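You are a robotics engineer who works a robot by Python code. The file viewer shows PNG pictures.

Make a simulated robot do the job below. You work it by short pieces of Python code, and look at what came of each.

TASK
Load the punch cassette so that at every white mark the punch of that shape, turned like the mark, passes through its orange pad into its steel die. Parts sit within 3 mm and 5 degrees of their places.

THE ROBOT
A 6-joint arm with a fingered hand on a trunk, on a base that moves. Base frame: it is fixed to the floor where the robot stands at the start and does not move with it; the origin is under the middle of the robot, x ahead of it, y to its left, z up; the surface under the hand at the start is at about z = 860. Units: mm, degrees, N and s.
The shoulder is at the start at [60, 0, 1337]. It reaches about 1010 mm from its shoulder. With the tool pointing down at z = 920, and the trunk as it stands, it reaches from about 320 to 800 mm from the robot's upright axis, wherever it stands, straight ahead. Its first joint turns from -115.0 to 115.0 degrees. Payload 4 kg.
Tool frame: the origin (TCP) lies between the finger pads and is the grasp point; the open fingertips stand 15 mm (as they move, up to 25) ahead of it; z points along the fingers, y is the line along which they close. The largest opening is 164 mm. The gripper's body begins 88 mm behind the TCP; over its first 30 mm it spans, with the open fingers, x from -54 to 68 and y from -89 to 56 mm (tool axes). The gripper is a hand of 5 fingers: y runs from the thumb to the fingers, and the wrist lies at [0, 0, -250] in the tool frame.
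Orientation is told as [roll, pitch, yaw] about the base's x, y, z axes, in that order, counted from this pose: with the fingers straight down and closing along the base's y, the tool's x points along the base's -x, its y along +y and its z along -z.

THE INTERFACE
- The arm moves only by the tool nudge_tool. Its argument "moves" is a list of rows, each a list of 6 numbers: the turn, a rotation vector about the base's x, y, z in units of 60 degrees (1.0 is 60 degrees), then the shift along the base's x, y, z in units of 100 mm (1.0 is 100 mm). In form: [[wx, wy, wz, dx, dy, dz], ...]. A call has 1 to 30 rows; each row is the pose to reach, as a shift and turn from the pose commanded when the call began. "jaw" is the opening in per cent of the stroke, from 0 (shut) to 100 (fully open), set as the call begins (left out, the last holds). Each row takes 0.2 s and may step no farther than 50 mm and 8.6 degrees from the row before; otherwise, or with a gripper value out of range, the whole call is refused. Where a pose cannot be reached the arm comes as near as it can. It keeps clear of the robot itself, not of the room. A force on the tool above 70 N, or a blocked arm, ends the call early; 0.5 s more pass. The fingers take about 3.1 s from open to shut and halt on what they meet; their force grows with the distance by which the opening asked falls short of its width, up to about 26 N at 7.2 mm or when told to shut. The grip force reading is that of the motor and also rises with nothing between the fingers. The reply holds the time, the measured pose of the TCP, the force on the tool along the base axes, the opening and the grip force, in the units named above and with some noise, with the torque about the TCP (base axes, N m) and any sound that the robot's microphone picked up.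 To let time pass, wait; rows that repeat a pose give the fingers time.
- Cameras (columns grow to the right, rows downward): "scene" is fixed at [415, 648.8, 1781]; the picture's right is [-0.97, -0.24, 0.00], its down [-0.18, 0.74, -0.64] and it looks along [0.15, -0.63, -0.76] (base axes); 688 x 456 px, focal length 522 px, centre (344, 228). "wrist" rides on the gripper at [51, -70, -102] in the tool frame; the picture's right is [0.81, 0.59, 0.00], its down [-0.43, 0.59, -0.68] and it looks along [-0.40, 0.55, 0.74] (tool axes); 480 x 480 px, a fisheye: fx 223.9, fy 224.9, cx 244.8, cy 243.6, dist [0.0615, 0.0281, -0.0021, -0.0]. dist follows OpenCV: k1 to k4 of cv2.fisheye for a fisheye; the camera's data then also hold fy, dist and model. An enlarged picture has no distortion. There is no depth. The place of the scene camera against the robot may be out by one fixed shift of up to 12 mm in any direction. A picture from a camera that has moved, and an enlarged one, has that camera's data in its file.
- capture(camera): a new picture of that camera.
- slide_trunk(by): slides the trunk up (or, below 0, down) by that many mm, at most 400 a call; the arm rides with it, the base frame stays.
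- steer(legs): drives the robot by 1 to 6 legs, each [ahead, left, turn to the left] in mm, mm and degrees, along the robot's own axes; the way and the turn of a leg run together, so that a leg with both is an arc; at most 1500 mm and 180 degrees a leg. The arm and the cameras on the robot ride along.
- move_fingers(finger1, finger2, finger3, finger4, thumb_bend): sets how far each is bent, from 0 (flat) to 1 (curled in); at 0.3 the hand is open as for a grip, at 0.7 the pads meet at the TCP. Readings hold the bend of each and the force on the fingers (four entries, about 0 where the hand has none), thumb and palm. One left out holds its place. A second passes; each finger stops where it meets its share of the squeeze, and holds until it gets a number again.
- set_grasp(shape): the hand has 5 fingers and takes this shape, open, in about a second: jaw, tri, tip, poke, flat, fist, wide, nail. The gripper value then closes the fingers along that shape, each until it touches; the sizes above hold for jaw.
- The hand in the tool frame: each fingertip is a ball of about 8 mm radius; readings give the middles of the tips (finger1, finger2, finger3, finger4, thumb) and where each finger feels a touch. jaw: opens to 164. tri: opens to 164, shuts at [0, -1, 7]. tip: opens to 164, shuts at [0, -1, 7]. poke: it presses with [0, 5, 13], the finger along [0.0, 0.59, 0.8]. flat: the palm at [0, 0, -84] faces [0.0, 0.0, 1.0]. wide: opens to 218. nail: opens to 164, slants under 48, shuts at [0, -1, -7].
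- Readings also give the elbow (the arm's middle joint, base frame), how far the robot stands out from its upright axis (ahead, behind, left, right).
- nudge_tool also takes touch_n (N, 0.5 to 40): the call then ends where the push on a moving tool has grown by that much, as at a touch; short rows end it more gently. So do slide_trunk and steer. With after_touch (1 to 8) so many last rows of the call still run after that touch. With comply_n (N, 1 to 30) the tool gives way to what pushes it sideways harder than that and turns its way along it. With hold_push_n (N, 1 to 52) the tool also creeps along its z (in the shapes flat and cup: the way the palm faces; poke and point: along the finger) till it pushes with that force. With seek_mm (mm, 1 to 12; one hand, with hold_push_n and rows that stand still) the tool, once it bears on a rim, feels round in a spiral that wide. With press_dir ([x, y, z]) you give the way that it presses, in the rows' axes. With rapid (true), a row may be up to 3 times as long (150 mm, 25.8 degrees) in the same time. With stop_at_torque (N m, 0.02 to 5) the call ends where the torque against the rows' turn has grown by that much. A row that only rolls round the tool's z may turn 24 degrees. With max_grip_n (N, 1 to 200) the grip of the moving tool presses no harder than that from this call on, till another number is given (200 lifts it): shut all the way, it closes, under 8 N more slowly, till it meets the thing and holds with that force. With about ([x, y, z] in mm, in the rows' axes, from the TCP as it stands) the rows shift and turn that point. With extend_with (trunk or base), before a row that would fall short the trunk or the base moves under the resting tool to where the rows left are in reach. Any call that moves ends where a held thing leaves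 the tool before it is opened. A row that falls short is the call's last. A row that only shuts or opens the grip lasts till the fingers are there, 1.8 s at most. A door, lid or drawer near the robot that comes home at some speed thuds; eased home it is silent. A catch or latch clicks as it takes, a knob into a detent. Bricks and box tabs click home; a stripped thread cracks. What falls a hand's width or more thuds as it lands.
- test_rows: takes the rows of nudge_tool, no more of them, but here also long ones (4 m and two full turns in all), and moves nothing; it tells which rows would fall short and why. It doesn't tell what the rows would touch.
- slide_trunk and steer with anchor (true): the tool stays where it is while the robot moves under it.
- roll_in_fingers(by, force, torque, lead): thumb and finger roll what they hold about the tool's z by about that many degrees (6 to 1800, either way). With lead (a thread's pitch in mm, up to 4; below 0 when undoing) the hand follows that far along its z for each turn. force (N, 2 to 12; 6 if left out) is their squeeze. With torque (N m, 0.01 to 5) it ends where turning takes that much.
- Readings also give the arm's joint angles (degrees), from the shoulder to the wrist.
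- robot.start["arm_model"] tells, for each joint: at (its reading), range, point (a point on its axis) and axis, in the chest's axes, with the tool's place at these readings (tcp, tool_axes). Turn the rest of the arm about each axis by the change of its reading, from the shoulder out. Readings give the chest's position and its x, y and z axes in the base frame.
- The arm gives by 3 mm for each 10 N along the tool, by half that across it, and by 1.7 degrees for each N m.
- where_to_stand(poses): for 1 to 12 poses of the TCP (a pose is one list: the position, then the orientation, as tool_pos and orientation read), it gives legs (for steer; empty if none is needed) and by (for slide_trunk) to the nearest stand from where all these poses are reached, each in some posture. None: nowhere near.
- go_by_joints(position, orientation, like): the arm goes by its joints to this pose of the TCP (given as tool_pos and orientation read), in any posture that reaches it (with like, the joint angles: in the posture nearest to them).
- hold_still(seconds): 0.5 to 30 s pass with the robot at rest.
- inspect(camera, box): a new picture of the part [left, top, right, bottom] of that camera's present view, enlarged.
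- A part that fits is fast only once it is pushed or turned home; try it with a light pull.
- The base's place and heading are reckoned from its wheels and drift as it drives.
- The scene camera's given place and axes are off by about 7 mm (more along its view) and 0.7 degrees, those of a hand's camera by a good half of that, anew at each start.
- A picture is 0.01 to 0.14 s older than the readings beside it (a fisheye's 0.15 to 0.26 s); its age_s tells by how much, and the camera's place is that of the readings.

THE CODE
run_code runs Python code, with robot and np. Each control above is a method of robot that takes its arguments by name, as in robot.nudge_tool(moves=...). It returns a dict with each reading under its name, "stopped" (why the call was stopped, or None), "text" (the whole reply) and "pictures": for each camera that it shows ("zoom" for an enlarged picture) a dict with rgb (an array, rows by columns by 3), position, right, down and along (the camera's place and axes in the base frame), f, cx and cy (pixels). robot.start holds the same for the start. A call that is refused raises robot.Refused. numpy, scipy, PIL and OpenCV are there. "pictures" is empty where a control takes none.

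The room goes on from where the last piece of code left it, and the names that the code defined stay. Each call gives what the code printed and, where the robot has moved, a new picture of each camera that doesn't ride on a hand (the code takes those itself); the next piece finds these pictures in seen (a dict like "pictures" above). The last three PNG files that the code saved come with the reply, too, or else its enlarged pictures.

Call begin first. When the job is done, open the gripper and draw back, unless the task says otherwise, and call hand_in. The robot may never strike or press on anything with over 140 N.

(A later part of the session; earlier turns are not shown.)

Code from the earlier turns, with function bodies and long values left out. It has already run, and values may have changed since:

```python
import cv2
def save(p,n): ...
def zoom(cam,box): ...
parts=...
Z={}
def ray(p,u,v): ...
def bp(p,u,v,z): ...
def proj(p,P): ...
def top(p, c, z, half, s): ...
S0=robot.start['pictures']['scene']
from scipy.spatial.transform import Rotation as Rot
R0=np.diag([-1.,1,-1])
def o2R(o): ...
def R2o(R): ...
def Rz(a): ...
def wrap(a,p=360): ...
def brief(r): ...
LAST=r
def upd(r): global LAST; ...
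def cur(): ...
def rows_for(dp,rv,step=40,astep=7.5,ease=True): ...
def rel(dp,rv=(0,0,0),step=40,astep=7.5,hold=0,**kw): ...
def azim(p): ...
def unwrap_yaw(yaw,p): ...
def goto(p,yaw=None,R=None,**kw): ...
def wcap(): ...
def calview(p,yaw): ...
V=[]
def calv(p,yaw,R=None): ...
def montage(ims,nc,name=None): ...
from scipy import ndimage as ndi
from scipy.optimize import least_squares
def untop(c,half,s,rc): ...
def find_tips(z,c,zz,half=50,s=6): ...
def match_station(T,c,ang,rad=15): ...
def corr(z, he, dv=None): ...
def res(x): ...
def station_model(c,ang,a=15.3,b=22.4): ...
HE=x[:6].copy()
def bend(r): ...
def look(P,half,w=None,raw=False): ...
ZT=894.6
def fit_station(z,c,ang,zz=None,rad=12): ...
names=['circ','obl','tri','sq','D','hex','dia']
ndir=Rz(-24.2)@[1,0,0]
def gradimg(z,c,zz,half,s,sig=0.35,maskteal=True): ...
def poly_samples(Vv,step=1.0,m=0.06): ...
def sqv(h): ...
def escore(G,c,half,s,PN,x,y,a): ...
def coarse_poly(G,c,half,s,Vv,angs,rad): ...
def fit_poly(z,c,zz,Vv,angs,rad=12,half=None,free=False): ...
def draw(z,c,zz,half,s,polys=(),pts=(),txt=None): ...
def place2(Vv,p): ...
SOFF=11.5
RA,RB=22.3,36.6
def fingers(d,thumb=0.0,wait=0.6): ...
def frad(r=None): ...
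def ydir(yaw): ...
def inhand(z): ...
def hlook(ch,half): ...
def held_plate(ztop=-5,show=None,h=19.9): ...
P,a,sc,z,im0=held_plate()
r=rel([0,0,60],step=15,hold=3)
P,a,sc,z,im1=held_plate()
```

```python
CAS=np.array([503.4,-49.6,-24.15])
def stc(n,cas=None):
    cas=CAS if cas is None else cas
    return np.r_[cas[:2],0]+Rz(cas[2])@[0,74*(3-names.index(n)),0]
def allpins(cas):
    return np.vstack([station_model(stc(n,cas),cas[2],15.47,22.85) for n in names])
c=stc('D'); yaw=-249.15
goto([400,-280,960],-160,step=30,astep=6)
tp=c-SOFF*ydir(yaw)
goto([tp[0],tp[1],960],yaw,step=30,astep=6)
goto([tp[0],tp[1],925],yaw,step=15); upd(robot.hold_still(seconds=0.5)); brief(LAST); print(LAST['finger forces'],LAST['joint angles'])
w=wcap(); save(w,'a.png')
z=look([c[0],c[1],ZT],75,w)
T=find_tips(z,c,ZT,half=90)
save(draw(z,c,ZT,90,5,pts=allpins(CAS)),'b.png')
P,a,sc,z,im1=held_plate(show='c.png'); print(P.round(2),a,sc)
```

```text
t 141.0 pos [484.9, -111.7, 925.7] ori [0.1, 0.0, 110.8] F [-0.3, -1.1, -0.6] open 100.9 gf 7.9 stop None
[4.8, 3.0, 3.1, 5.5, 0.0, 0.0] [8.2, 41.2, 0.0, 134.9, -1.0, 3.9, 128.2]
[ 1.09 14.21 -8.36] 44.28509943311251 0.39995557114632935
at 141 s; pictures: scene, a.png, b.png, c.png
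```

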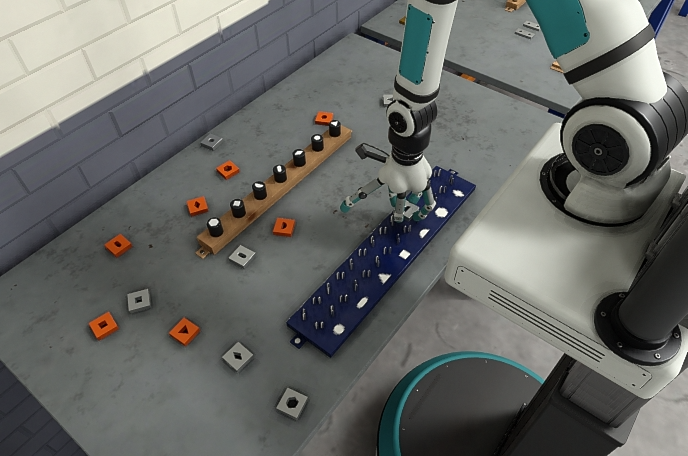

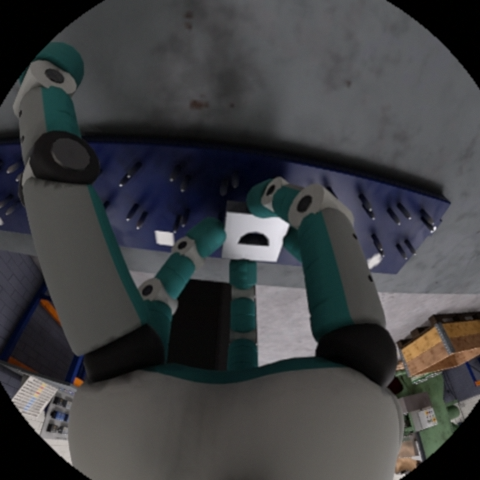

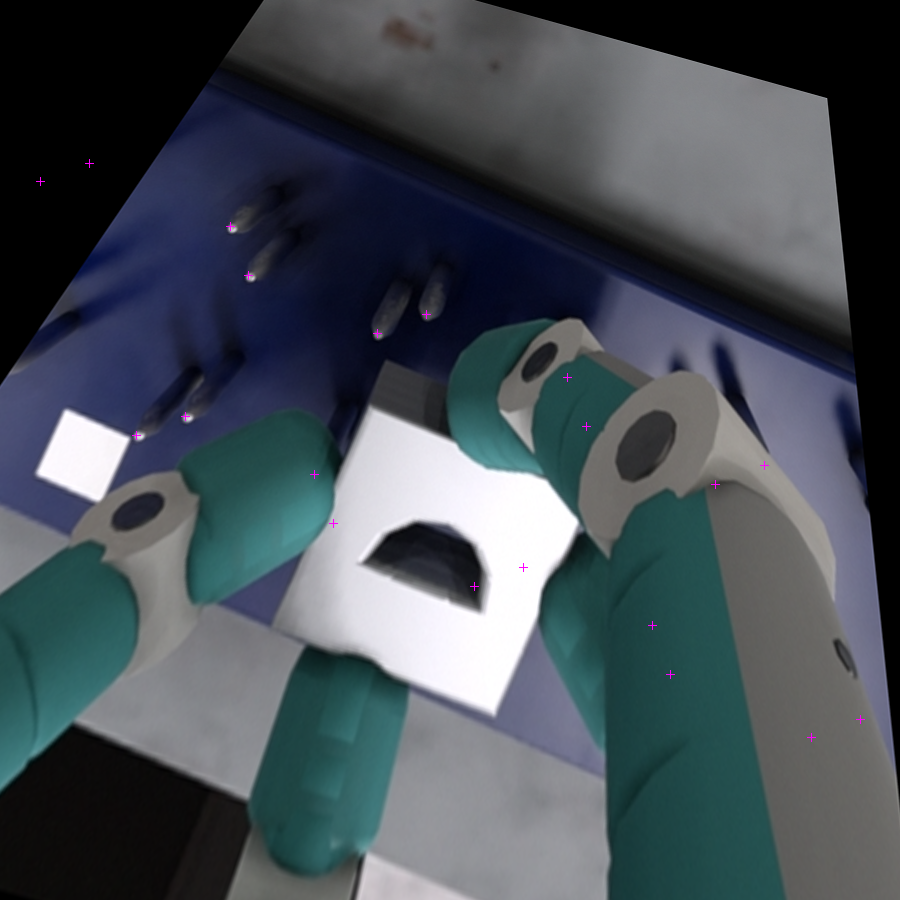

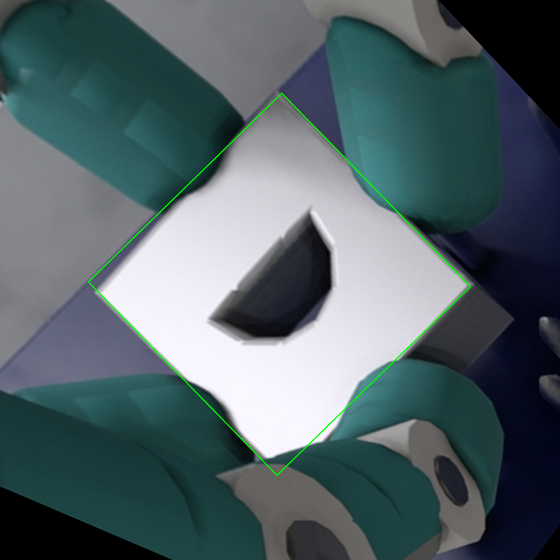

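```python
m=stc('sq')-50*ndir
for zz in [876,874,872]:
    print(zz,[fit_poly(corr(V[i],HE),m,zz,sqv(8.2),[-24],rad=6)[0][:2].round(1).tolist() for i in [3,4,9,10,11,12]])
def fit_cas(z,c,half=90,rad=3.0,cas=None,verbose=False):
    cas=CAS if cas is None else cas
    T=find_tips(z,c,ZT,half=half); M=allpins(cas)
    # best shift by voting
    best=(1e9,None)
    cand=[np.zeros(2)]+[t[:2]-m for t in T for m in M if np.linalg.norm(t[:2]-m)<rad]
    for d in cand:
        D=np.linalg.norm((M+d)[:,None]-T[None,:,:2],axis=-1).min(1); sc=np.minimum(D,1.2).sum()
        if sc<best[0]: best=(sc,d)
    D=np.linalg.norm((M+best[1])[:,None]-T[None,:,:2],axis=-1); idx=np.nonzero(D.min(1)<1.2)[0]
    Q=T[D[idx].argmin(1),:2]; cam=z['position']
    def f(p):
        k=(cam[2]-ZT-p[3])/(cam[2]-ZT); Qz=cam[:2]+(Q-cam[:2])*k
        Mm=(M[idx]-c[:2])@Rz(p[2])[:2,:2].T+c[:2]+p[:2]
        return np.r_[((Mm-Qz)/0.15).ravel(),p[2]/0.25,p[3]/0.8]
    s=least_squares(f,np.r_[best[1],0,0],loss='soft_l1')
    return s.x,len(idx),np.sqrt(np.mean(s.fun[:-2]**2))*0.15
z=look([c[0],c[1],ZT],75)
d,k,e=fit_cas(z,c); print(d.round(2),k,e)
pos,R=z['tool']; ph=np.array([-0.4,11.3,-5.6]); pw=pos+R@R0@(ph-[0,0,11])
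print('plate bottom',pw,'station',c[:2]+d[:2],R2o(R))
```

```text
876 [[457.9, -30.3], [459.6, -28.7], [459.8, -27.8], [459.5, -29.2], [458.3, -28.7], [458.9, -29.5]]
874 [[457.6, -29.2], [459.6, -27.9], [458.6, -27.9], [458.0, -29.4], [457.0, -28.1], [457.9, -29.2]]
872 [[457.5, -27.9], [459.7, -27.1], [457.4, -28.0], [456.5, -29.4], [455.7, -27.5], [456.9, -29.0]]
[-0.72 -0.08  0.11 -0.85] 6 0.07000425508847388
plate bottom [ 473.04248199 -117.64810665  908.6073892 ] station [ 472.40130743 -117.20134834] [1.74655444e-01 1.58118511e-02 1.10679941e+02]
at 141 s; pictures: 252_zoom.png
```

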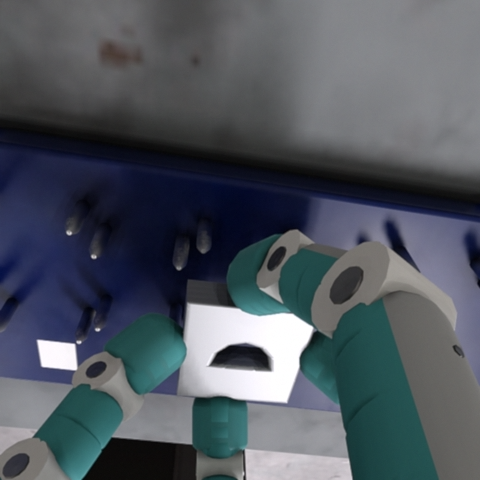

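```python
def st(r=None):
    r=r or LAST
    print('pos',r['tool_pos'],'F',r.get('mean force',r['ft_force']),'M',r['moment'],'ff',r['finger forces'][:5],'STOP' if r['stopped'] else '')
r=rel([-0.64,0.45,-10],step=5,hold=2); st()
z=look([c[0],c[1],ZT],75); d,k,e=fit_cas(z,c); pos,R=z['tool']; pw=pos+R@R0@(ph-[0,0,11]); print(d.round(2),k,e,'err',c[:2]+d[:2]-pw[:2],pw[2])
r=rel([0,0,-12],step=1.5,touch_n=5,hold=2); st()
P,a,sc,z,im1=held_plate(show='a.png'); print(P.round(2),a,sc)
```

```text
pos [483.6, -112.3, 916.3] F [-0.29, -0.17, -1.2] M [0.04, -0.02, -0.01] ff [4.7, 2.9, 3.1, 5.4, 0.0] 
[-0.13  0.77  0.23 -0.41] 6 0.10255153525869772 err [-0.06209462  0.13066928] 899.851677762916
pos [484.4, -112.0, 904.5] F [0.2, -0.1, -0.94] M [0.02, -0.03, 0.01] ff [4.8, 3.0, 3.2, 5.4, 0.0] 
[ 0.48 12.98 -8.29] 46.475503044635715 0.45257949311868234
at 144 s; pictures: scene, a.png
```

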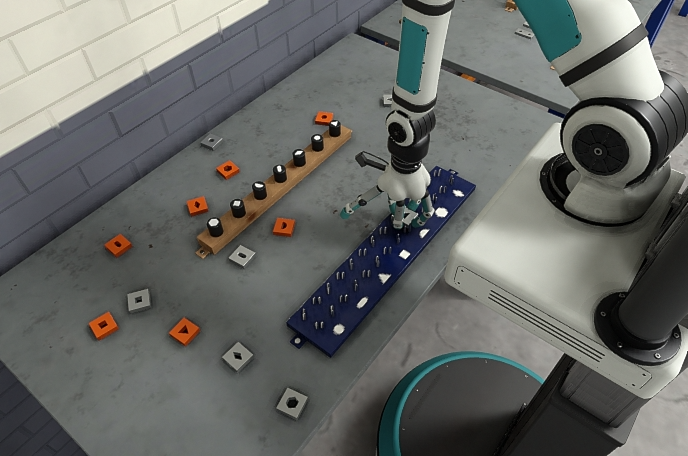

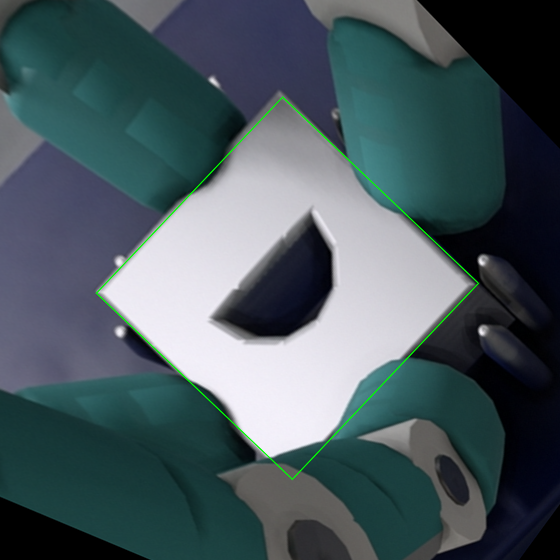

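```python
r=rel([0,0,-18],step=1.5,touch_n=5,hold=2); st()
r=upd(robot.hold_still(seconds=0.7)); st()
P,a,sc,z,im1=held_plate(show='a.png'); print(P.round(2),a,sc)
```

```text
STOP: stopped in row 11: the force on the tool changed by as much as was asked; the commanded pose now lies on the row's line, as far along as the tool got
pos [483.7, -111.2, 892.1] F [2.5, 0.9, 0.0] M [0.05, -0.02, 0.0] ff [2.1, 1.6, 2.1, 2.7, 0.1] STOP
pos [485.7, -113.0, 893.1] F [2.78, 1.74, 1.27] M [-0.03, -0.01, -0.04] ff [3.9, 2.4, 2.5, 4.3, 0.0] 
[ 0.55 13.41 -7.03] 46.19831954994781 0.45247659441909516
at 148 s; pictures: scene, a.png
```

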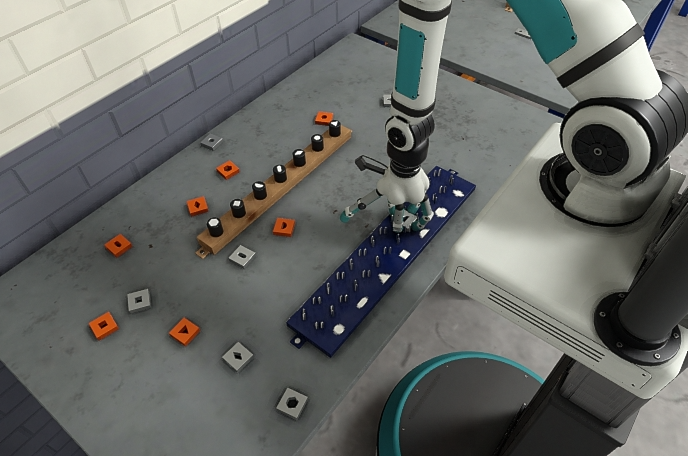

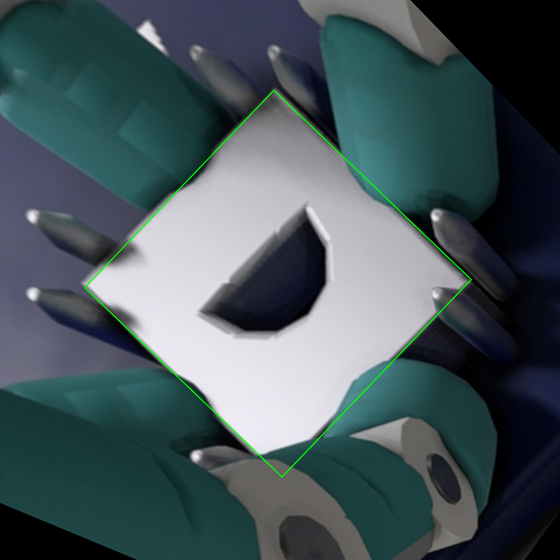

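```python
r=fingers(4); st(); print(frad())
r=rel([0,0,30],step=8); st()
r=rel([0,0,20],step=20); r=fingers(40,wait=1)
z=look([c[0],c[1],886],45); 
d,k,e=fit_cas(z,c,half=60); print(d.round(2),k,e)
p,sc=fit_poly(z,c,886,sqv(19.9),-24+np.arange(-4,5,2),rad=4,free=True); print(p,sc,c)
montage([z['rgb'],draw(z,c,886,40,6,[place2(sqv(19.9),p)])],2,'a.png')
```

```text
pos [482.8, -113.5, 893.0] F [-0.32, -6.2, 3.85] M [0.16, 0.06, 0.07] ff [0.0, 0.0, 0.0, 7.5, 0.0] 
(array([27.7, 40.4, 40.5, 27.8]), array([7.1, 8.1, 6.8, 7.8]))
pos [482.1, -112.5, 922.3] F [1.0, 0.7, 0.1] M [0.02, -0.01, 0.01] ff [0.0, 0.0, 0.0, 0.0, 0.1] 
[ 0.03  0.51 -0.11 -0.35] 7 0.03533264537552721
[ 4.72499084e+02 -1.16603163e+02 -2.38723540e+01  6.60184694e-02] 0.8989996750773775 [ 473.12460919 -117.12333457    0.        ]
at 153 s; pictures: scene, a.png
```

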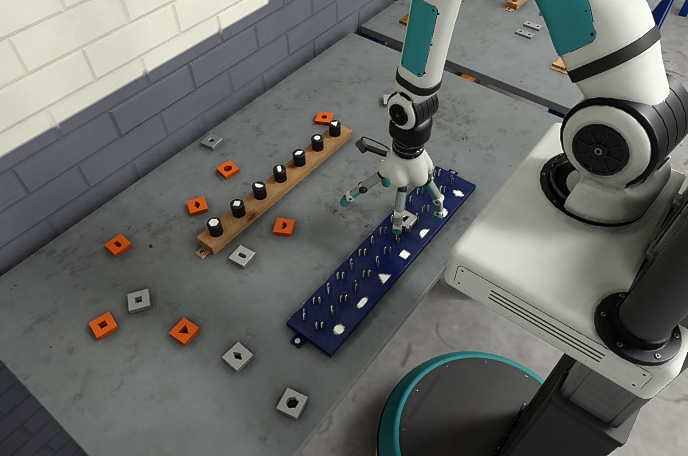

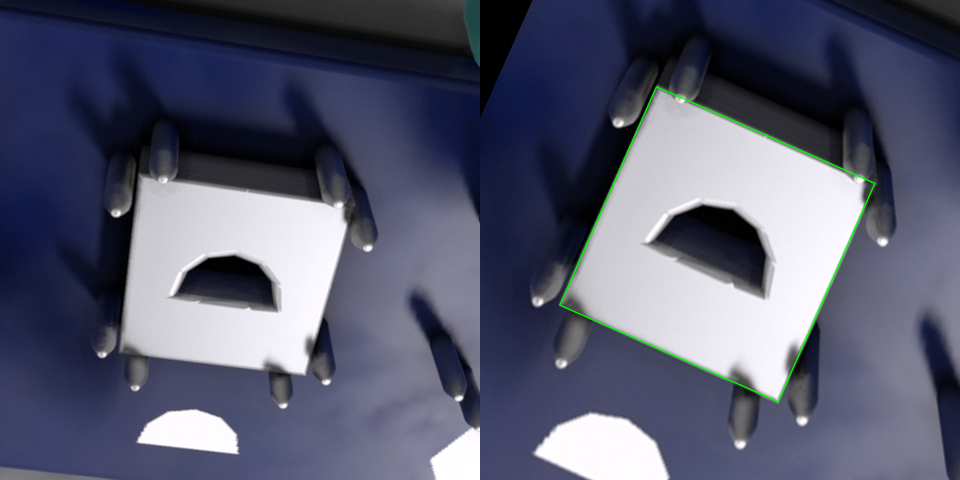

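```python
# refit the scene camera on the marks and the first die
uvs=np.array([(339,329),(362,303),(384,279),(404,254),(425,233),(441,213),(458,193),(477.5,148)],float)
Ps=np.array([stc(n)-50*ndir+[0,0,875] for n in names]+[[334.7,-403,870]])
def sc_cam(x):
    q=dict(S0); dR=Rot.from_rotvec(x[3:],degrees=True).as_matrix(); q['position']=S0['position']+x[:3]
    for k in ['right','down','along']: q[k]=dR@S0[k]
    return q
s=least_squares(lambda x:np.r_[(proj(sc_cam(x),Ps)-uvs).ravel()/0.7,x/[10,10,10,.7,.7,.7]],np.zeros(6)); print(s.x.round(2),s.fun[:16].round(1))
SC=sc_cam(s.x)
PP={k:bp(SC,u,v-0.8,871) for k,(u,v) in parts.items()}
for k in PP: print(k,PP[k].round(0))
ims=[]
for k in parts:
    z=dict(Z[k]); 
    for kk in ['position','right','down','along']: z[kk]=SC[kk]
    p,sc=fit_poly(z,PP[k],871,sqv(19.9),np.arange(-45,45,2),rad=8); PP[k]=np.r_[p[:2],871,p[2]]
    ims.append(draw(z,p,871,32,4,[place2(sqv(19.9),p)],txt='%s %.0f %.0f %.1f'%(k,*p)))
montage(ims,5,'a.png')
```

```text
[-2.100e-01 -1.492e+01 -1.438e+01  1.020e+00 -4.200e-01  1.000e-02] [ 0.2  0.5  0.6 -0.4  0.2 -1.6  0.6  1.  -2.3 -0.   0.3 -0.6 -0.1  0.7
  0.4  0.7]
a [ 584. -549.  871.]
b [ 337. -402.  871.]
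c [ 744. -433.  871.]
d [1004. -277.  871.]
e [ 922. -191.  871.]
f [947. -64. 871.]
g [1068.   82.  871.]
h [731. -47. 871.]
i [794.  49. 871.]
j [957. 201. 871.]
k [996. 268. 871.]
l [836. 242. 871.]
m [718. 267. 871.]
n [594. 328. 871.]
at 153 s; pictures: a.png
```

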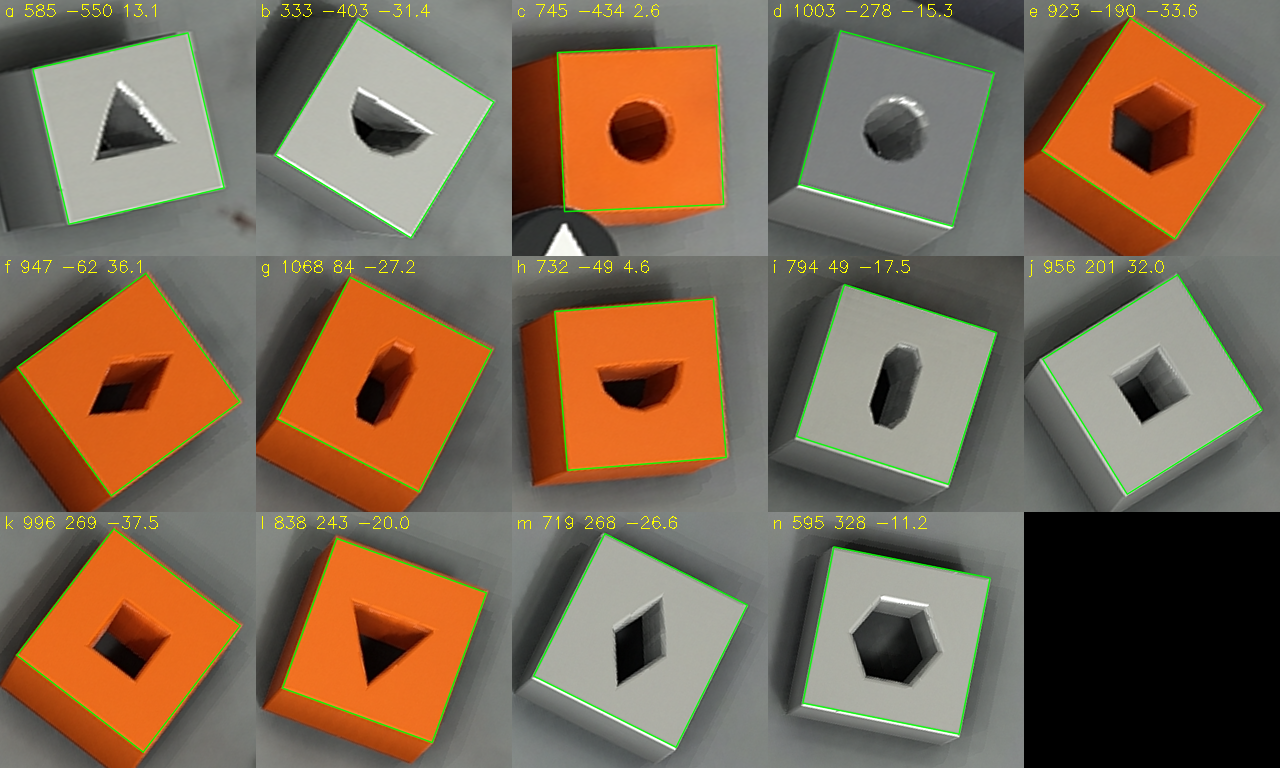

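```python
PHI=dict(a=(13.1,360),c=(2.6,90),d=(-15.3,90),e=(-33.6,180),f=(-53.9,180),g=(62.8,180),h=(184.6,360),i=(72.5,180),j=(32,90),k=(-37.5,90),l=(160,360),m=(-26.6,180),n=(-11.2,180))
pu_px=dict(hex=(214,222),sq=(238,203),D=(259,185),obl=(280,168),dia=(299,152),circ=(317,138),tri=(335,124))
PU={n:bp(SC,u,v,925) for n,(u,v) in pu_px.items()}
for n in PU: print(n,PU[n].round(0))
goto([560,-130,1000],-200)
RV=[]
for yaw in [-200,-110,-20]:
    goto([PU['obl'][0]-10,PU['obl'][1],1000],yaw); upd(robot.hold_still(seconds=0.5))
    w=wcap(); RV.append(look(PU['obl'],45,w)); 
    if yaw==-110: save(w,'b.png')
montage([z['rgb'] for z in RV]+[top(z,PU['obl'],925,40,6) for z in RV],3,'a.png')
```

```text
hex [859.  17. 925.]
sq [830. -45. 925.]
D [ 804. -107.  925.]
obl [ 775. -169.  925.]
dia [ 748. -231.  925.]
circ [ 720. -289.  925.]
tri [ 691. -349.  925.]
at 164 s; pictures: scene, b.png, a.png
```

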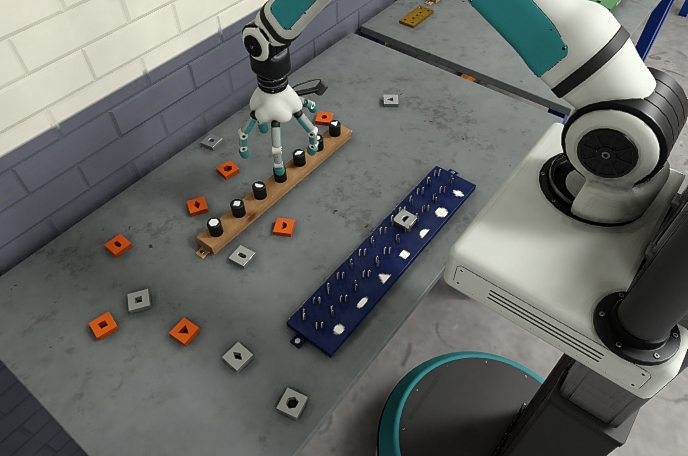

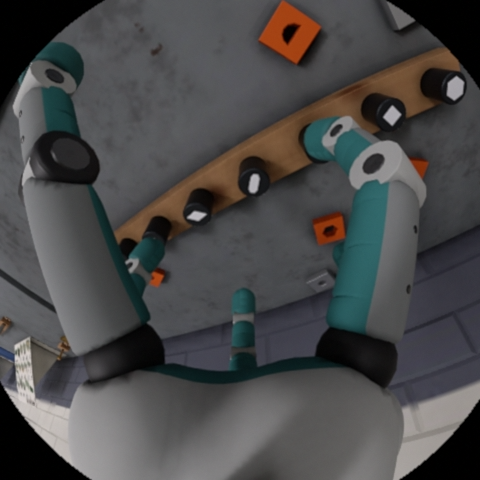

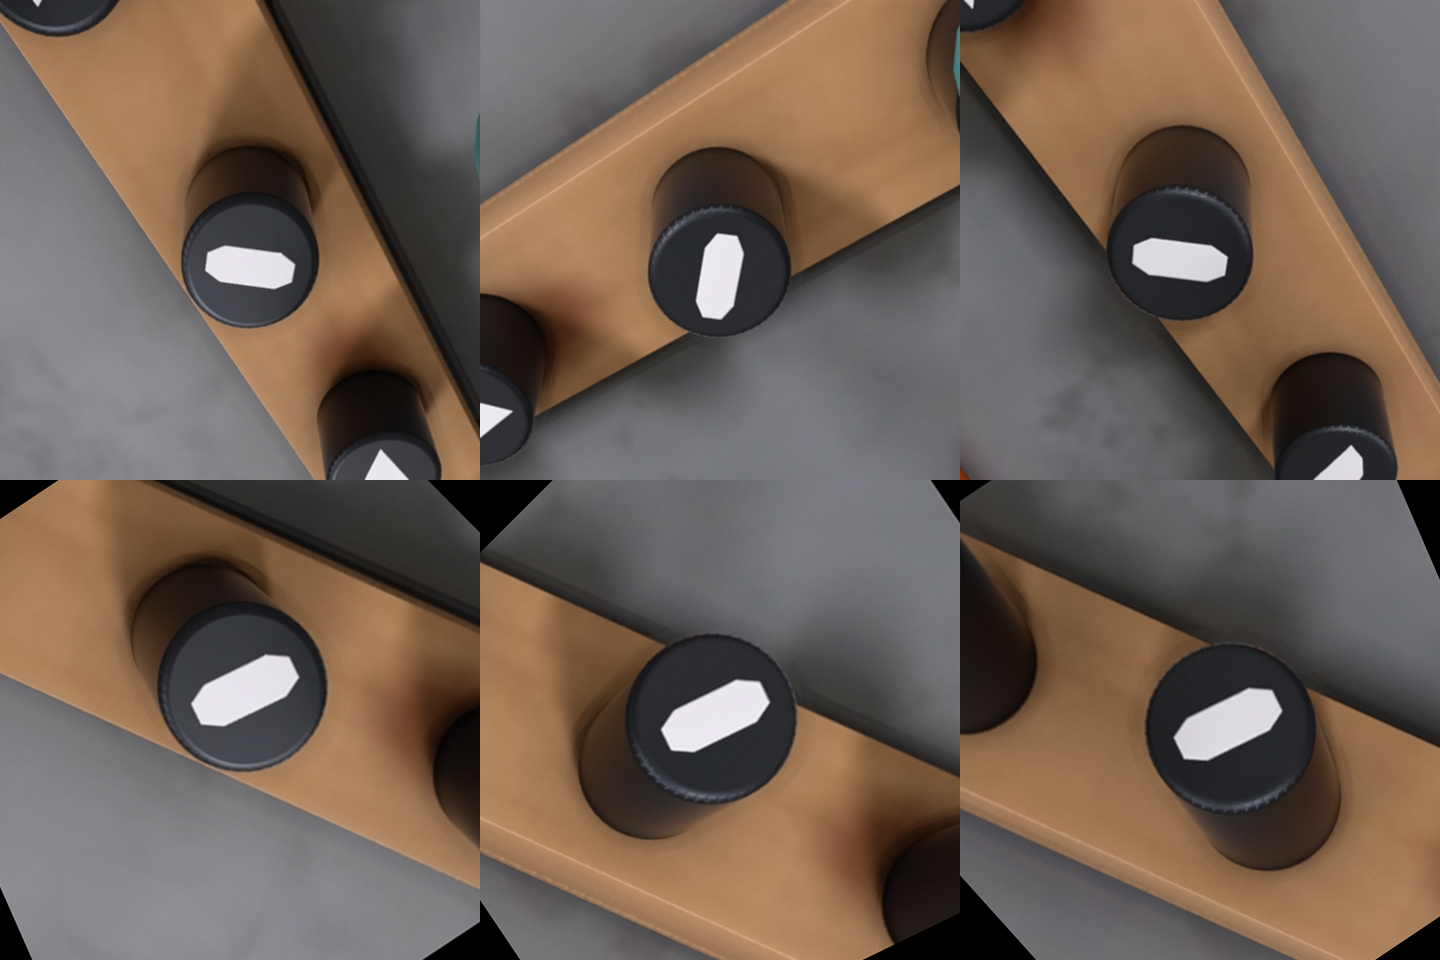

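```python
def white_blob(z,c,zz,half=22,s=10):
    im=top(z,c,zz,half,s).astype(float); g=im.min(-1)
    thr=(np.percentile(g[int(half*s)-60:int(half*s)+60,int(half*s)-60:int(half*s)+60],97)+45)/2
    lab,n=ndi.label(ndi.binary_opening(g>thr,iterations=3))
    best=None
    for i in range(1,n+1):
        m=lab==i; A=m.sum()/s**2
        if A<40: continue
        cm=np.array(ndi.center_of_mass(m)); dd=np.linalg.norm(cm-half*s)
        if best is None or dd<best[0]: best=(dd,m,cm,A)
    _,m,cm,A=best
    cnt=max(cv2.findContours(m.astype(np.uint8),cv2.RETR_EXTERNAL,cv2.CHAIN_APPROX_NONE)[0],key=len)[:,0,::-1]
    return untop(c,half,s,cm),A,untop(c,half,s,cnt),untop(c,half,s,np.argwhere(m))
for zz in [925,920,916,912]:
    print(zz,[ (white_blob(z,PU['obl'],zz)[0].round(1).tolist(),round(white_blob(z,PU['obl'],zz)[1])) for z in RV])
for n,(u,v) in dict(r1=(197,236),r2=(213,250),r3=(352,131),r4=(338,121)).items(): print(n,bp(SC,u,v,885).round(0))
```

```text
925 [([780.0, -170.2], 127), ([775.7, -168.6], 129), ([774.3, -174.0], 129)]
920 [([778.3, -171.5], 135), ([777.3, -170.6], 136), ([776.7, -172.7], 136)]
916 [([776.9, -172.6], 140), ([778.6, -172.2], 142), ([778.5, -171.7], 143)]
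912 [([775.6, -173.6], 147), ([779.9, -173.9], 149), ([780.4, -170.7], 149)]
r1 [901.  33. 885.]
r2 [852.  60. 885.]
r3 [ 655. -379.  885.]
r4 [ 699. -409.  885.]
at 164 s; pictures: none, as the robot has not moved
```

```python
CAS0=CAS.copy()
def toO(p):
    p=np.array(p,float); p[:2]=Rz(CAS[2]-CAS0[2])[:2,:2]@(p[:2]-CAS0[:2])+CAS[:2]; return p
def dth(): return CAS[2]-CAS0[2]
for n,(u,v) in pu_px.items(): PU[n]=bp(SC,u,v,917)
off=np.array([777.9,-172.1,917])-PU['obl']; print(off)
for n in PU: PU[n]=PU[n]+off
def box_d(P,c,ang,hx,hy,zt):
    q=(P[:,:2]-np.asarray(c)[:2])@Rz(ang)[:2,:2]
    return np.linalg.norm(np.c_[np.maximum(np.abs(q)-[hx,hy],0),np.maximum(P[:,2]-zt,0)],axis=1)
def cyl_d(P,c,r,zt):
    return np.hypot(np.maximum(np.linalg.norm(P[:,:2]-c[:2],axis=1)-r,0),np.maximum(P[:,2]-zt,0))
def hand_pts(tp,yaw,d=7):
    pts=[]
    for ang,r in [(-18,RA+d/.891),(54,RB+d),(126,RB+d),(198,RA+d/.891)]:
        u=np.array([-np.cos(np.radians(ang)),np.sin(np.radians(ang)),0])
        for rr,h in [(0,-7),(7,0),(14,7),(21,14),(28,22),(32,35),(35,50)]: pts.append(u*(r+rr)+[0,0,h])
    for rr,h in [(121,13),(110,30),(98,48),(85,65)]: pts.append([0,-rr,h])
    return np.array(pts)@Rz(yaw).T+tp
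ON=set(parts)-{'b'}
def clearance(k,yaw):
    tp=np.r_[PP[k][:2],875]-SOFF*ydir(yaw); P=hand_pts(tp,yaw)
    D=[box_d(P,PU['obl'],-24.15,26,243,887).min(), box_d(P,stc('sq',CAS0)-18*ndir,-24.15,56,285,900).min()]
    D+=[cyl_d(P,PU[n],15,917).min() for n in PU]
    D+=[box_d(P,PP[j],PP[j][3],20,20,872).min() for j in ON if j!=k]
    return min(D)-10
def options(k,stn,base=None):
    phi,sym=PHI[k]; b=np.array(LAST['robot x, y, heading'][:2]) if base is None else np.asarray(base)
    bp_=np.array([148.5,87.2])
    a1=np.degrees(np.arctan2(*(PP[k][:2]-b)[::-1])); a2=np.degrees(np.arctan2(*(stc(stn,CAS0)[:2]-bp_)[::-1]))
    out=[]
    for py in [20.85,-69.15,-159.15,-249.15]:
        m2=abs(wrap(py-(a2-90)))
        for j in range(360//sym):
            y=wrap(py+phi+j*sym+24.15-(a1-90))+a1-90; m1=abs(y-(a1-90))
            if m1<160 and m2<160: out.append((round(min(clearance(k,y),25),1),round(y,1),py,round(m1),round(m2)))
    return sorted(out,key=lambda o:(-min(o[0],12),abs(o[1]-o[2])+0.3*o[3]+0.3*o[4]))
STN=dict(a='tri',d='circ',i='obl',j='sq',m='dia',n='hex',c='circ',e='hex',f='dia',g='obl',h='D',k='sq',l='tri')
for k in STN: print(k,options(k,STN[k])[:3])
def tool_yaw(R): return R2o(R)[2]
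def pick(k,yaw,zt=871):
    global PH
    c=toO(PP[k][:3]); th=PP[k][3]+dth(); yaw=yaw+dth()
    fingers(7,wait=0)
    p0,_=cur()
    if p0[2]<955: rel([0,0,960-p0[2]])
    tp=c-SOFF*ydir(yaw)
    goto([tp[0],tp[1],960],yaw); goto([tp[0],tp[1],935],yaw); upd(robot.hold_still(seconds=0.5))
    z=look(c,50); p,sc=fit_poly(z,c,zt,sqv(19.9),th+np.arange(-6,7,2),rad=20); im0=draw(z,c,zt,45,5,[place2(sqv(19.9),p)])
    print('seen',p.round(1),'expected',c[:2].round(1),round(th,1),round(sc,2))
    c=np.r_[p[:2],zt]; yaw=yaw+p[2]-th; th=p[2]; tp=c-SOFF*ydir(yaw)
    goto([tp[0],tp[1],897],yaw,step=15); upd(robot.hold_still(seconds=0.5))
    z=look(c,40); p,sc=fit_poly(z,c,zt,sqv(19.9),th+np.arange(-4,5,2),rad=5); im1=draw(z,c,zt,45,5,[place2(sqv(19.9),p)])
    pos,R=z['tool']; yaw=yaw+p[2]-th; tp=np.r_[p[:2],0]-SOFF*ydir(yaw); e=tp-pos
    rv=Rot.from_matrix(o2R([0,0,yaw])@R.T).as_rotvec(degrees=True)
    print('fine',p.round(1),round(sc,2),'corr',e[:2].round(1),rv.round(1))
    montage([im0,im1],2,'a.png')
    assert np.linalg.norm(e[:2])<5 and abs(rv[2])<3
    rel([e[0],e[1],882-pos[2]],rv,step=8,hold=1)
    r=rel([0,0,-12],step=1.2,touch_n=3); st()
    assert r['stopped'] and r['tool_pos'][2]<879
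    rel([0,0,0.4],hold=1)
    fingers(1.5,wait=0.3); r=fingers(-4); print(frad(),r['finger forces'])
    P,a,sc,z,im2=held_plate(ztop=zt-875.7); print('in hand',P.round(2),round(a,1),round(sc,2)); PH=np.r_[P,a]
    assert min(r['finger forces'][:4])>1.5
    rel([0,0,15],step=5); r=rel([0,0,70],step=18,hold=3); st()
    P,a,sc,z,im3=held_plate(ztop=zt-875.7); print('lifted',P.round(2),round(a,1),round(sc,2))
    montage([im0,im1,im2,im3],4,'a.png'); ON.discard(k)
o=options('n','hex')[0]; pick('n',o[1])
```

```text
[-5.12002265e-01  4.93347077e+00  1.13686838e-13]
a [(25, np.float64(-121.9), -159.15, 24, 59), (25, np.float64(-31.9), -69.15, 114, 31), (25, np.float64(-211.9), -249.15, 66, 149)]
d [(25, np.float64(-60.3), -69.15, 53, 12), (25, np.float64(29.7), 20.85, 143, 102), (25, np.float64(-60.3), 20.85, 53, 102)]
i [(np.float64(-8.0), np.float64(27.5), -69.15, 121, 21), (np.float64(-8.0), np.float64(27.5), -249.15, 121, 159), (np.float64(-8.5), np.float64(-62.5), 20.85, 31, 111)]
j [(np.float64(16.0), np.float64(-193.0), -159.15, 111, 48), (np.float64(16.0), np.float64(-193.0), -249.15, 111, 138), (np.float64(16.0), np.float64(-193.0), -69.15, 111, 42)]
m [(25, np.float64(-161.6), -159.15, 89, 17), (np.float64(22.6), np.float64(18.4), -159.15, 91, 17), (np.float64(-6.6), np.float64(-71.6), -69.15, 1, 73)]
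n [(25, np.float64(-56.2), -69.15, 5, 64), (np.float64(24.4), np.float64(-146.2), -159.15, 85, 26), (np.float64(16.8), np.float64(33.8), 20.85, 95, 154)]
c [(np.float64(10.0), np.float64(-42.4), -69.15, 89, 12), (np.float64(10.0), np.float64(-42.4), 20.85, 89, 102), (np.float64(10.0), np.float64(-42.4), -159.15, 89, 78)]
e [(np.float64(17.4), np.float64(-168.6), -159.15, 59, 26), (25, np.float64(-258.6), -249.15, 149, 116), (25, np.float64(11.4), 20.85, 121, 154)]
f [(np.float64(14.3), np.float64(-188.9), -159.15, 88, 17), (np.float64(6.0), np.float64(-8.9), -159.15, 92, 17), (np.float64(-10.0), np.float64(-98.9), -69.15, 2, 73)]
g [(25, np.float64(-72.2), -159.15, 18, 69), (25, np.float64(-162.2), -69.15, 72, 21), (25, np.float64(17.8), -69.15, 108, 21)]
h [(np.float64(6.4), np.float64(-40.4), -249.15, 63, 127), (np.float64(4.2), np.float64(-130.4), 20.85, 27, 143), (np.float64(1.2), np.float64(-220.4), -69.15, 117, 53)]
k [(np.float64(3.9), np.float64(-82.5), -69.15, 5, 42), (np.float64(3.9), np.float64(-82.5), -159.15, 5, 48), (np.float64(3.9), np.float64(-82.5), 20.85, 5, 132)]
l [(25, np.float64(25.0), -159.15, 102, 59), (25, np.float64(-65.0), -249.15, 12, 149), (25, np.float64(-155.0), 20.85, 78, 121)]
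seen [592.7 326.7 -11.4] expected [594.6 328. ] -11.2 0.57
fine [592.7 327.7 -11.4] 0.73 corr [0.2 1. ] [-0.3  0.   0.2]
STOP: stopped in row 8: the force on the tool changed by as much as was asked; the commanded pose now lies on the row's line, as far along as the tool got
pos [582.8, 323.3, 876.3] F [0.7, -0.4, 2.6] M [0.08, -0.04, -0.01] ff [0.1, 1.7, 0.0, 0.0, 0.1] STOP
Traceback (most recent call last):
  File "code28", line 70, in <module>
    o=options('n','hex')[0]; pick('n',o[1])
                             ~~~~^^^^^^^^^^
  File "code28", line 64, in pick
    fingers(1.5,wait=0.3); r=fingers(-4); print(frad(),r['finger forces'])
    ~~~~~~~^^^^^^^^^^^^^^
  File "code16", line 5, in fingers
    if wait: r=upd(robot.hold_still(seconds=wait))
                   ~~~~~~~~~~~~~~~~^^^^^^^^^^^^^^
Refused: 0.3 is not a number from 0.5 to 30
at 177 s; pictures: scene, a.png
```

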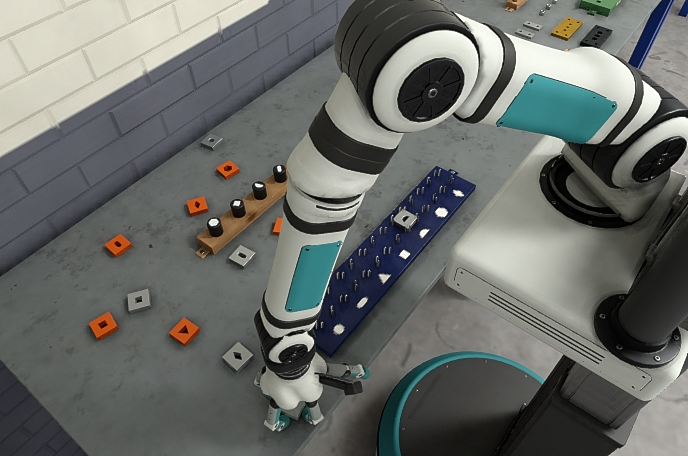

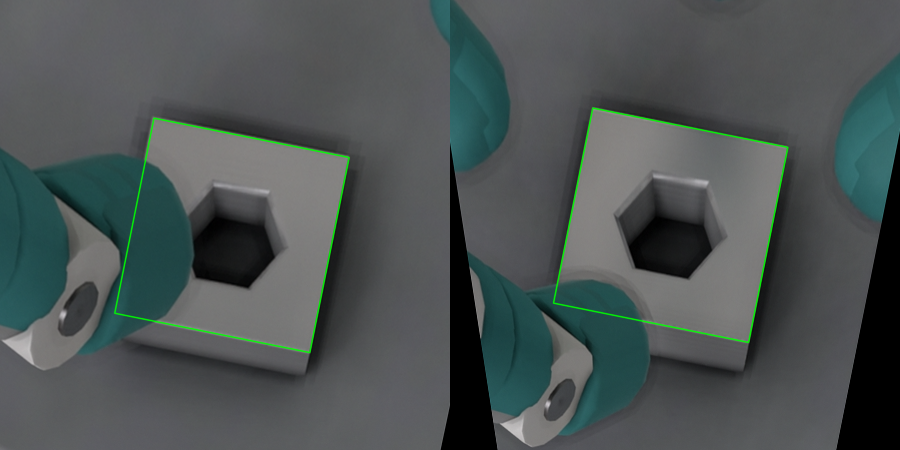

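```python
def approach(k,yaw,zt=871,d=7):
    global IM
    c=toO(PP[k][:3]); th=PP[k][3]+dth(); yaw=yaw+dth()
    fingers(d,wait=0)
    p0,_=cur()
    if p0[2]<955: rel([0,0,960-p0[2]])
    tp=c-SOFF*ydir(yaw)
    goto([tp[0],tp[1],960],yaw); goto([tp[0],tp[1],925],yaw); upd(robot.hold_still(seconds=0.5))
    z=look(c,50); p,sc=fit_poly(z,c,zt,sqv(19.9),th+np.arange(-6,7,2),rad=20); im0=draw(z,c,zt,40,5,[place2(sqv(19.9),p)])
    print('seen',p.round(1),'expected',c[:2].round(1),round(th,1),round(sc,2))
    save(im0,'a.png'); assert sc>0.3
    c=np.r_[p[:2],zt]; yaw=yaw+p[2]-th; th=p[2]; tp=c-SOFF*ydir(yaw)
    goto([tp[0],tp[1],897],yaw,step=15); upd(robot.hold_still(seconds=0.5))
    z=look(c,40); p,sc=fit_poly(z,c,zt,sqv(19.9),th+np.arange(-4,5,2),rad=5); im1=draw(z,c,zt,40,5,[place2(sqv(19.9),p)])
    pos,R=z['tool']; yaw=yaw+p[2]-th; tp=np.r_[p[:2],0]-SOFF*ydir(yaw); e=tp-pos
    rv=Rot.from_matrix(o2R([0,0,yaw])@R.T).as_rotvec(degrees=True)
    print('fine',p.round(1),round(sc,2),'corr',e[:2].round(1),rv.round(1))
    IM=[im0,im1]; montage(IM,2,'a.png')
    assert np.linalg.norm(e[:2])<5 and abs(rv[2])<3
    rel([e[0],e[1],888-pos[2]],rv,step=8,hold=1)
    r=rel([0,0,-18],step=1.2,touch_n=3); st()
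    assert r['stopped'] and r['tool_pos'][2]<879
    rel([0,0,0.5],hold=1)
def grab(k,zt=871):
    global PH
    fingers(1.5,wait=0.5); r=fingers(-4); print(frad(),r['finger forces'])
    P,a,sc,z,im2=held_plate(ztop=zt-875.7); print('in hand',P.round(2),round(a,1),round(sc,2)); PH=np.r_[P,a]
    assert min(r['finger forces'][:4])>1.5
    rel([0,0,15],step=5); r=rel([0,0,70],step=18,hold=3); st()
    P,a,sc,z,im3=held_plate(ztop=zt-875.7); print('lifted',P.round(2),round(a,1),round(sc,2))
    montage(IM+[cv2.resize(i,(400,400),interpolation=cv2.INTER_AREA) for i in (im2,im3)],4,'a.png'); ON.discard(k)
IM=[]
grab('n')
```

```text
(array([20.2, 35.5, 35.8, 19.6]), array([6.4, 5.5, 7.3, 6. ])) [2.7, 1.6, 1.8, 2.5, 0.1, 0.0]
in hand [-0.21 11.78 -4.82] 44.5 0.45
pos [582.1, 323.0, 961.0] F [-0.46, 0.25, -0.9] M [-0.04, 0.04, 0.02] ff [3.9, 2.7, 2.7, 3.9, 0.0] 
lifted [-1.25 12.95 -5.87] 43.2 0.25
at 183 s; pictures: scene, a.png
```

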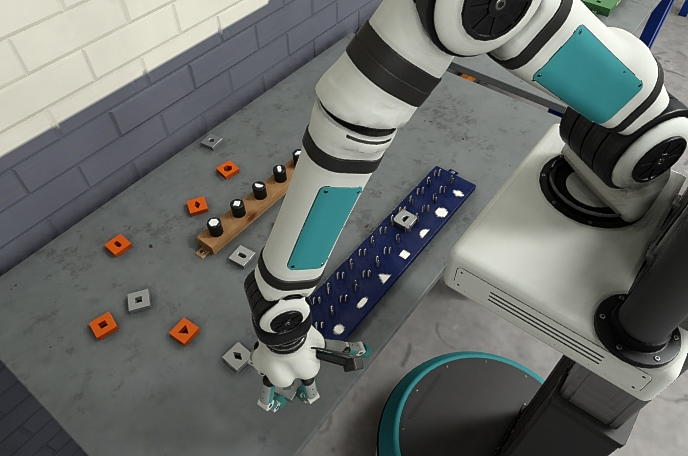

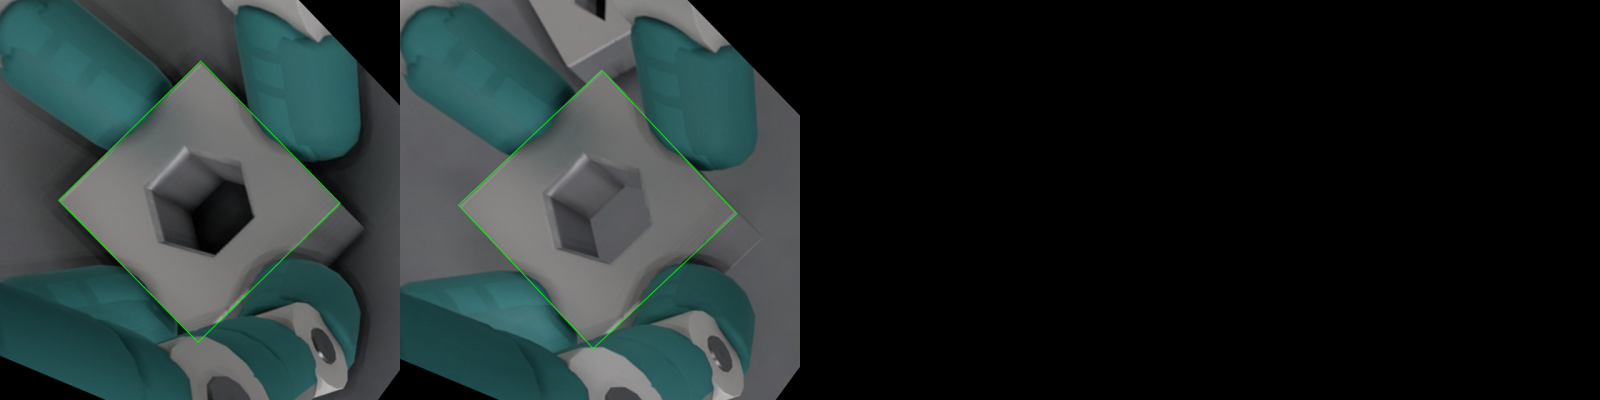

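```python
def held_fix(ztop=-5.3):
    c=np.array([0,SOFF,ztop]); z=hlook(c,42); q=inhand(z)
    p,sc=fit_poly(q,c,ztop,sqv(19.8),45+np.arange(-6,7,1.5),rad=5)
    return np.r_[p[:2],ztop,p[2]],sc,draw(q,c,ztop,40,7,[place2(sqv(19.8),p)])
def locate(stn,rad=3.0,half=90):
    c=stc(stn); z=look([c[0],c[1],ZT],75); d,k,e=fit_cas(z,c,rad=rad,half=half); return z,c,d,k,e
def hover(stn,py,dz=0,rad=3.0,ztop=-5.3):
    global PH,CAS
    c=stc(stn); yaw=py+dth(); tp=c-SOFF*ydir(yaw)
    goto([tp[0],tp[1],960+dz],yaw,step=30,astep=6)
    goto([tp[0],tp[1],922+dz],yaw,step=15); upd(robot.hold_still(seconds=0.5))
    PH,sc,im=held_fix(ztop); print('in hand',PH.round(2),round(sc,2))
    z,c,d,k,e=locate(stn,rad); print('pins',d.round(2),k,round(e,2))
    c2=np.r_[c[:2]+d[:2],0]
    montage([im,draw(z,c,ZT,70,4,pts=allpins(CAS)+d[:2])],2,'a.png')
    return z,c,d,k
def align_err(z,c,d):
    pos,R=z['tool']; pw=pos+R@R0@(PH[:3]-[0,0,11])
    da=wrap(CAS[2]+d[2]-(tool_yaw(R)+PH[3]),90)
    return c[:2]+d[:2]-pw[:2],da,pw[2]-d[3]
z,c,d,k=hover('hex',-69.15); print(align_err(z,c,d))
```

```text
in hand [-1.27 12.54 -5.3  44.45] 0.34
pins [-0.37 -0.5   0.13 -0.48] 6 0.09
(array([-0.16929663, -0.81091934]), np.float64(0.7034240435276615), np.float64(905.1260686186805))
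at 188 s; pictures: scene, a.png
```

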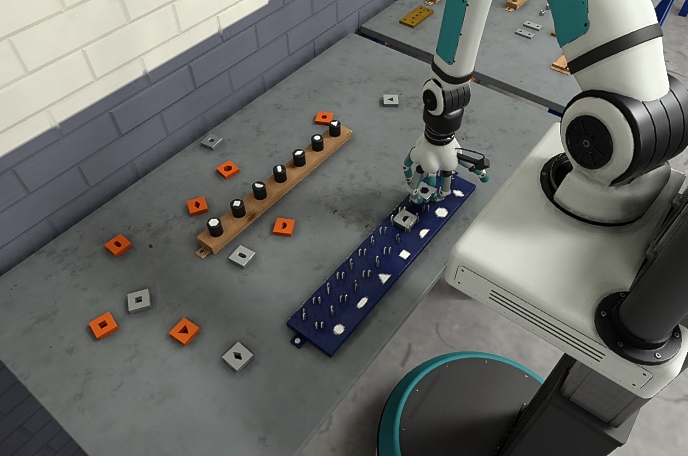

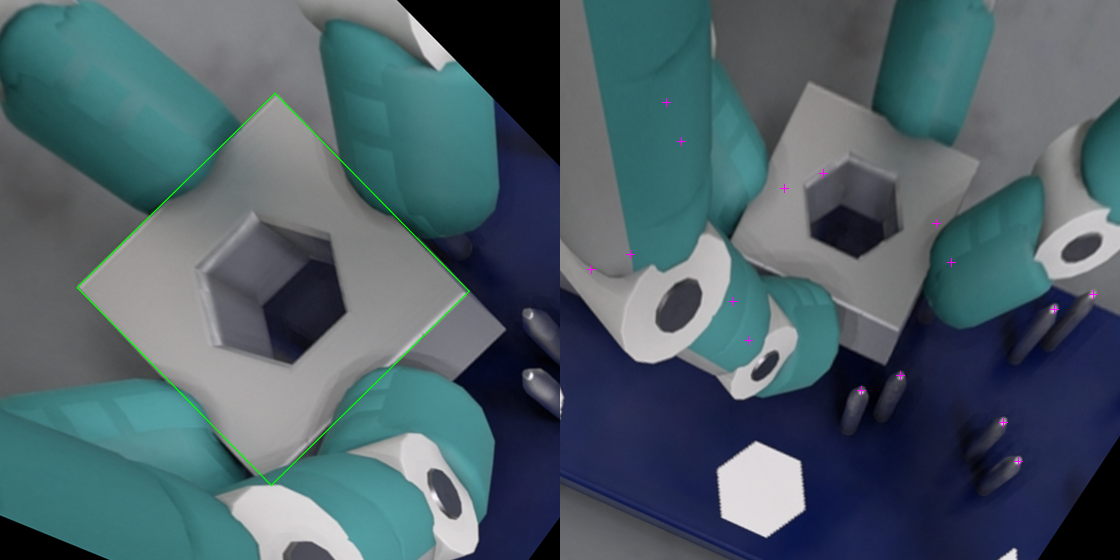

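```python
def lower(stn,z,c,d,seat=892.0,entry=897.5):
    e,da,zb=align_err(z,c,d); pos,R=z['tool']
    ab=R@R0@PH[:3]
    o=R2o(R); tilt=Rot.from_matrix(o2R([0,0,o[2]+da])@R.T).as_rotvec(degrees=True)
    rel([e[0],e[1],entry+2-zb],tilt,step=5,hold=2,about=[float(v) for v in ab])
    z,c,d,k,er=locate(stn); e,da,zb=align_err(z,c,d); print('err',e.round(2),round(da,2),round(zb,1),k)
    assert np.linalg.norm(e)<2.5 and k>=3
    rel([e[0],e[1],-2],hold=1)
    r=rel([0,0,seat-3-cur()[0][2]],step=1.2,touch_n=5,hold=1)
    r=upd(robot.hold_still(seconds=0.5)); st()
    return r['tool_pos'][2]
def release(stn,zt=886,d0=1.5):
    r=fingers(d0); st()
    r=rel([0,0,25],step=5); r=rel([0,0,25],step=25); r=fingers(30,wait=0.8)
    c=stc(stn); z=look([c[0],c[1],zt],55)
    d,k,e=fit_cas(z,c,half=70); 
    p,sc=fit_poly(z,c,zt+d[3],sqv(19.9),CAS[2]+np.arange(-4,5,2),rad=4,free=True)
    cam=z['position']; kk=1+p[3]/20; P=cam+(np.r_[p[:2],zt+d[3]]-cam)/kk
    print('seated: offset',(P[:2]-c[:2]-d[:2]).round(2),'top z',round(P[2]-d[3],1),'turn',round(p[2]-CAS[2]-d[2],2),k)
    montage([z['rgb'],draw(z,c,zt+d[3],40,6,[place2(sqv(19.9*kk),p)])],2,'b.png')
zz=lower('hex',z,c,d)
if zz<894: release('hex')
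```

```text
err [ 0.04 -0.15] 0.17 899.8 6
STOP: stopped in row 10: the force on the tool changed by as much as was asked; the commanded pose now lies on the row's line, as far along as the tool got
pos [431.1, -189.7, 904.3] F [-0.52, -1.62, -0.81] M [-0.04, 0.04, -0.02] ff [3.8, 3.1, 4.0, 3.0, 0.0]
at 193 s; pictures: scene, 324_zoom.png
```

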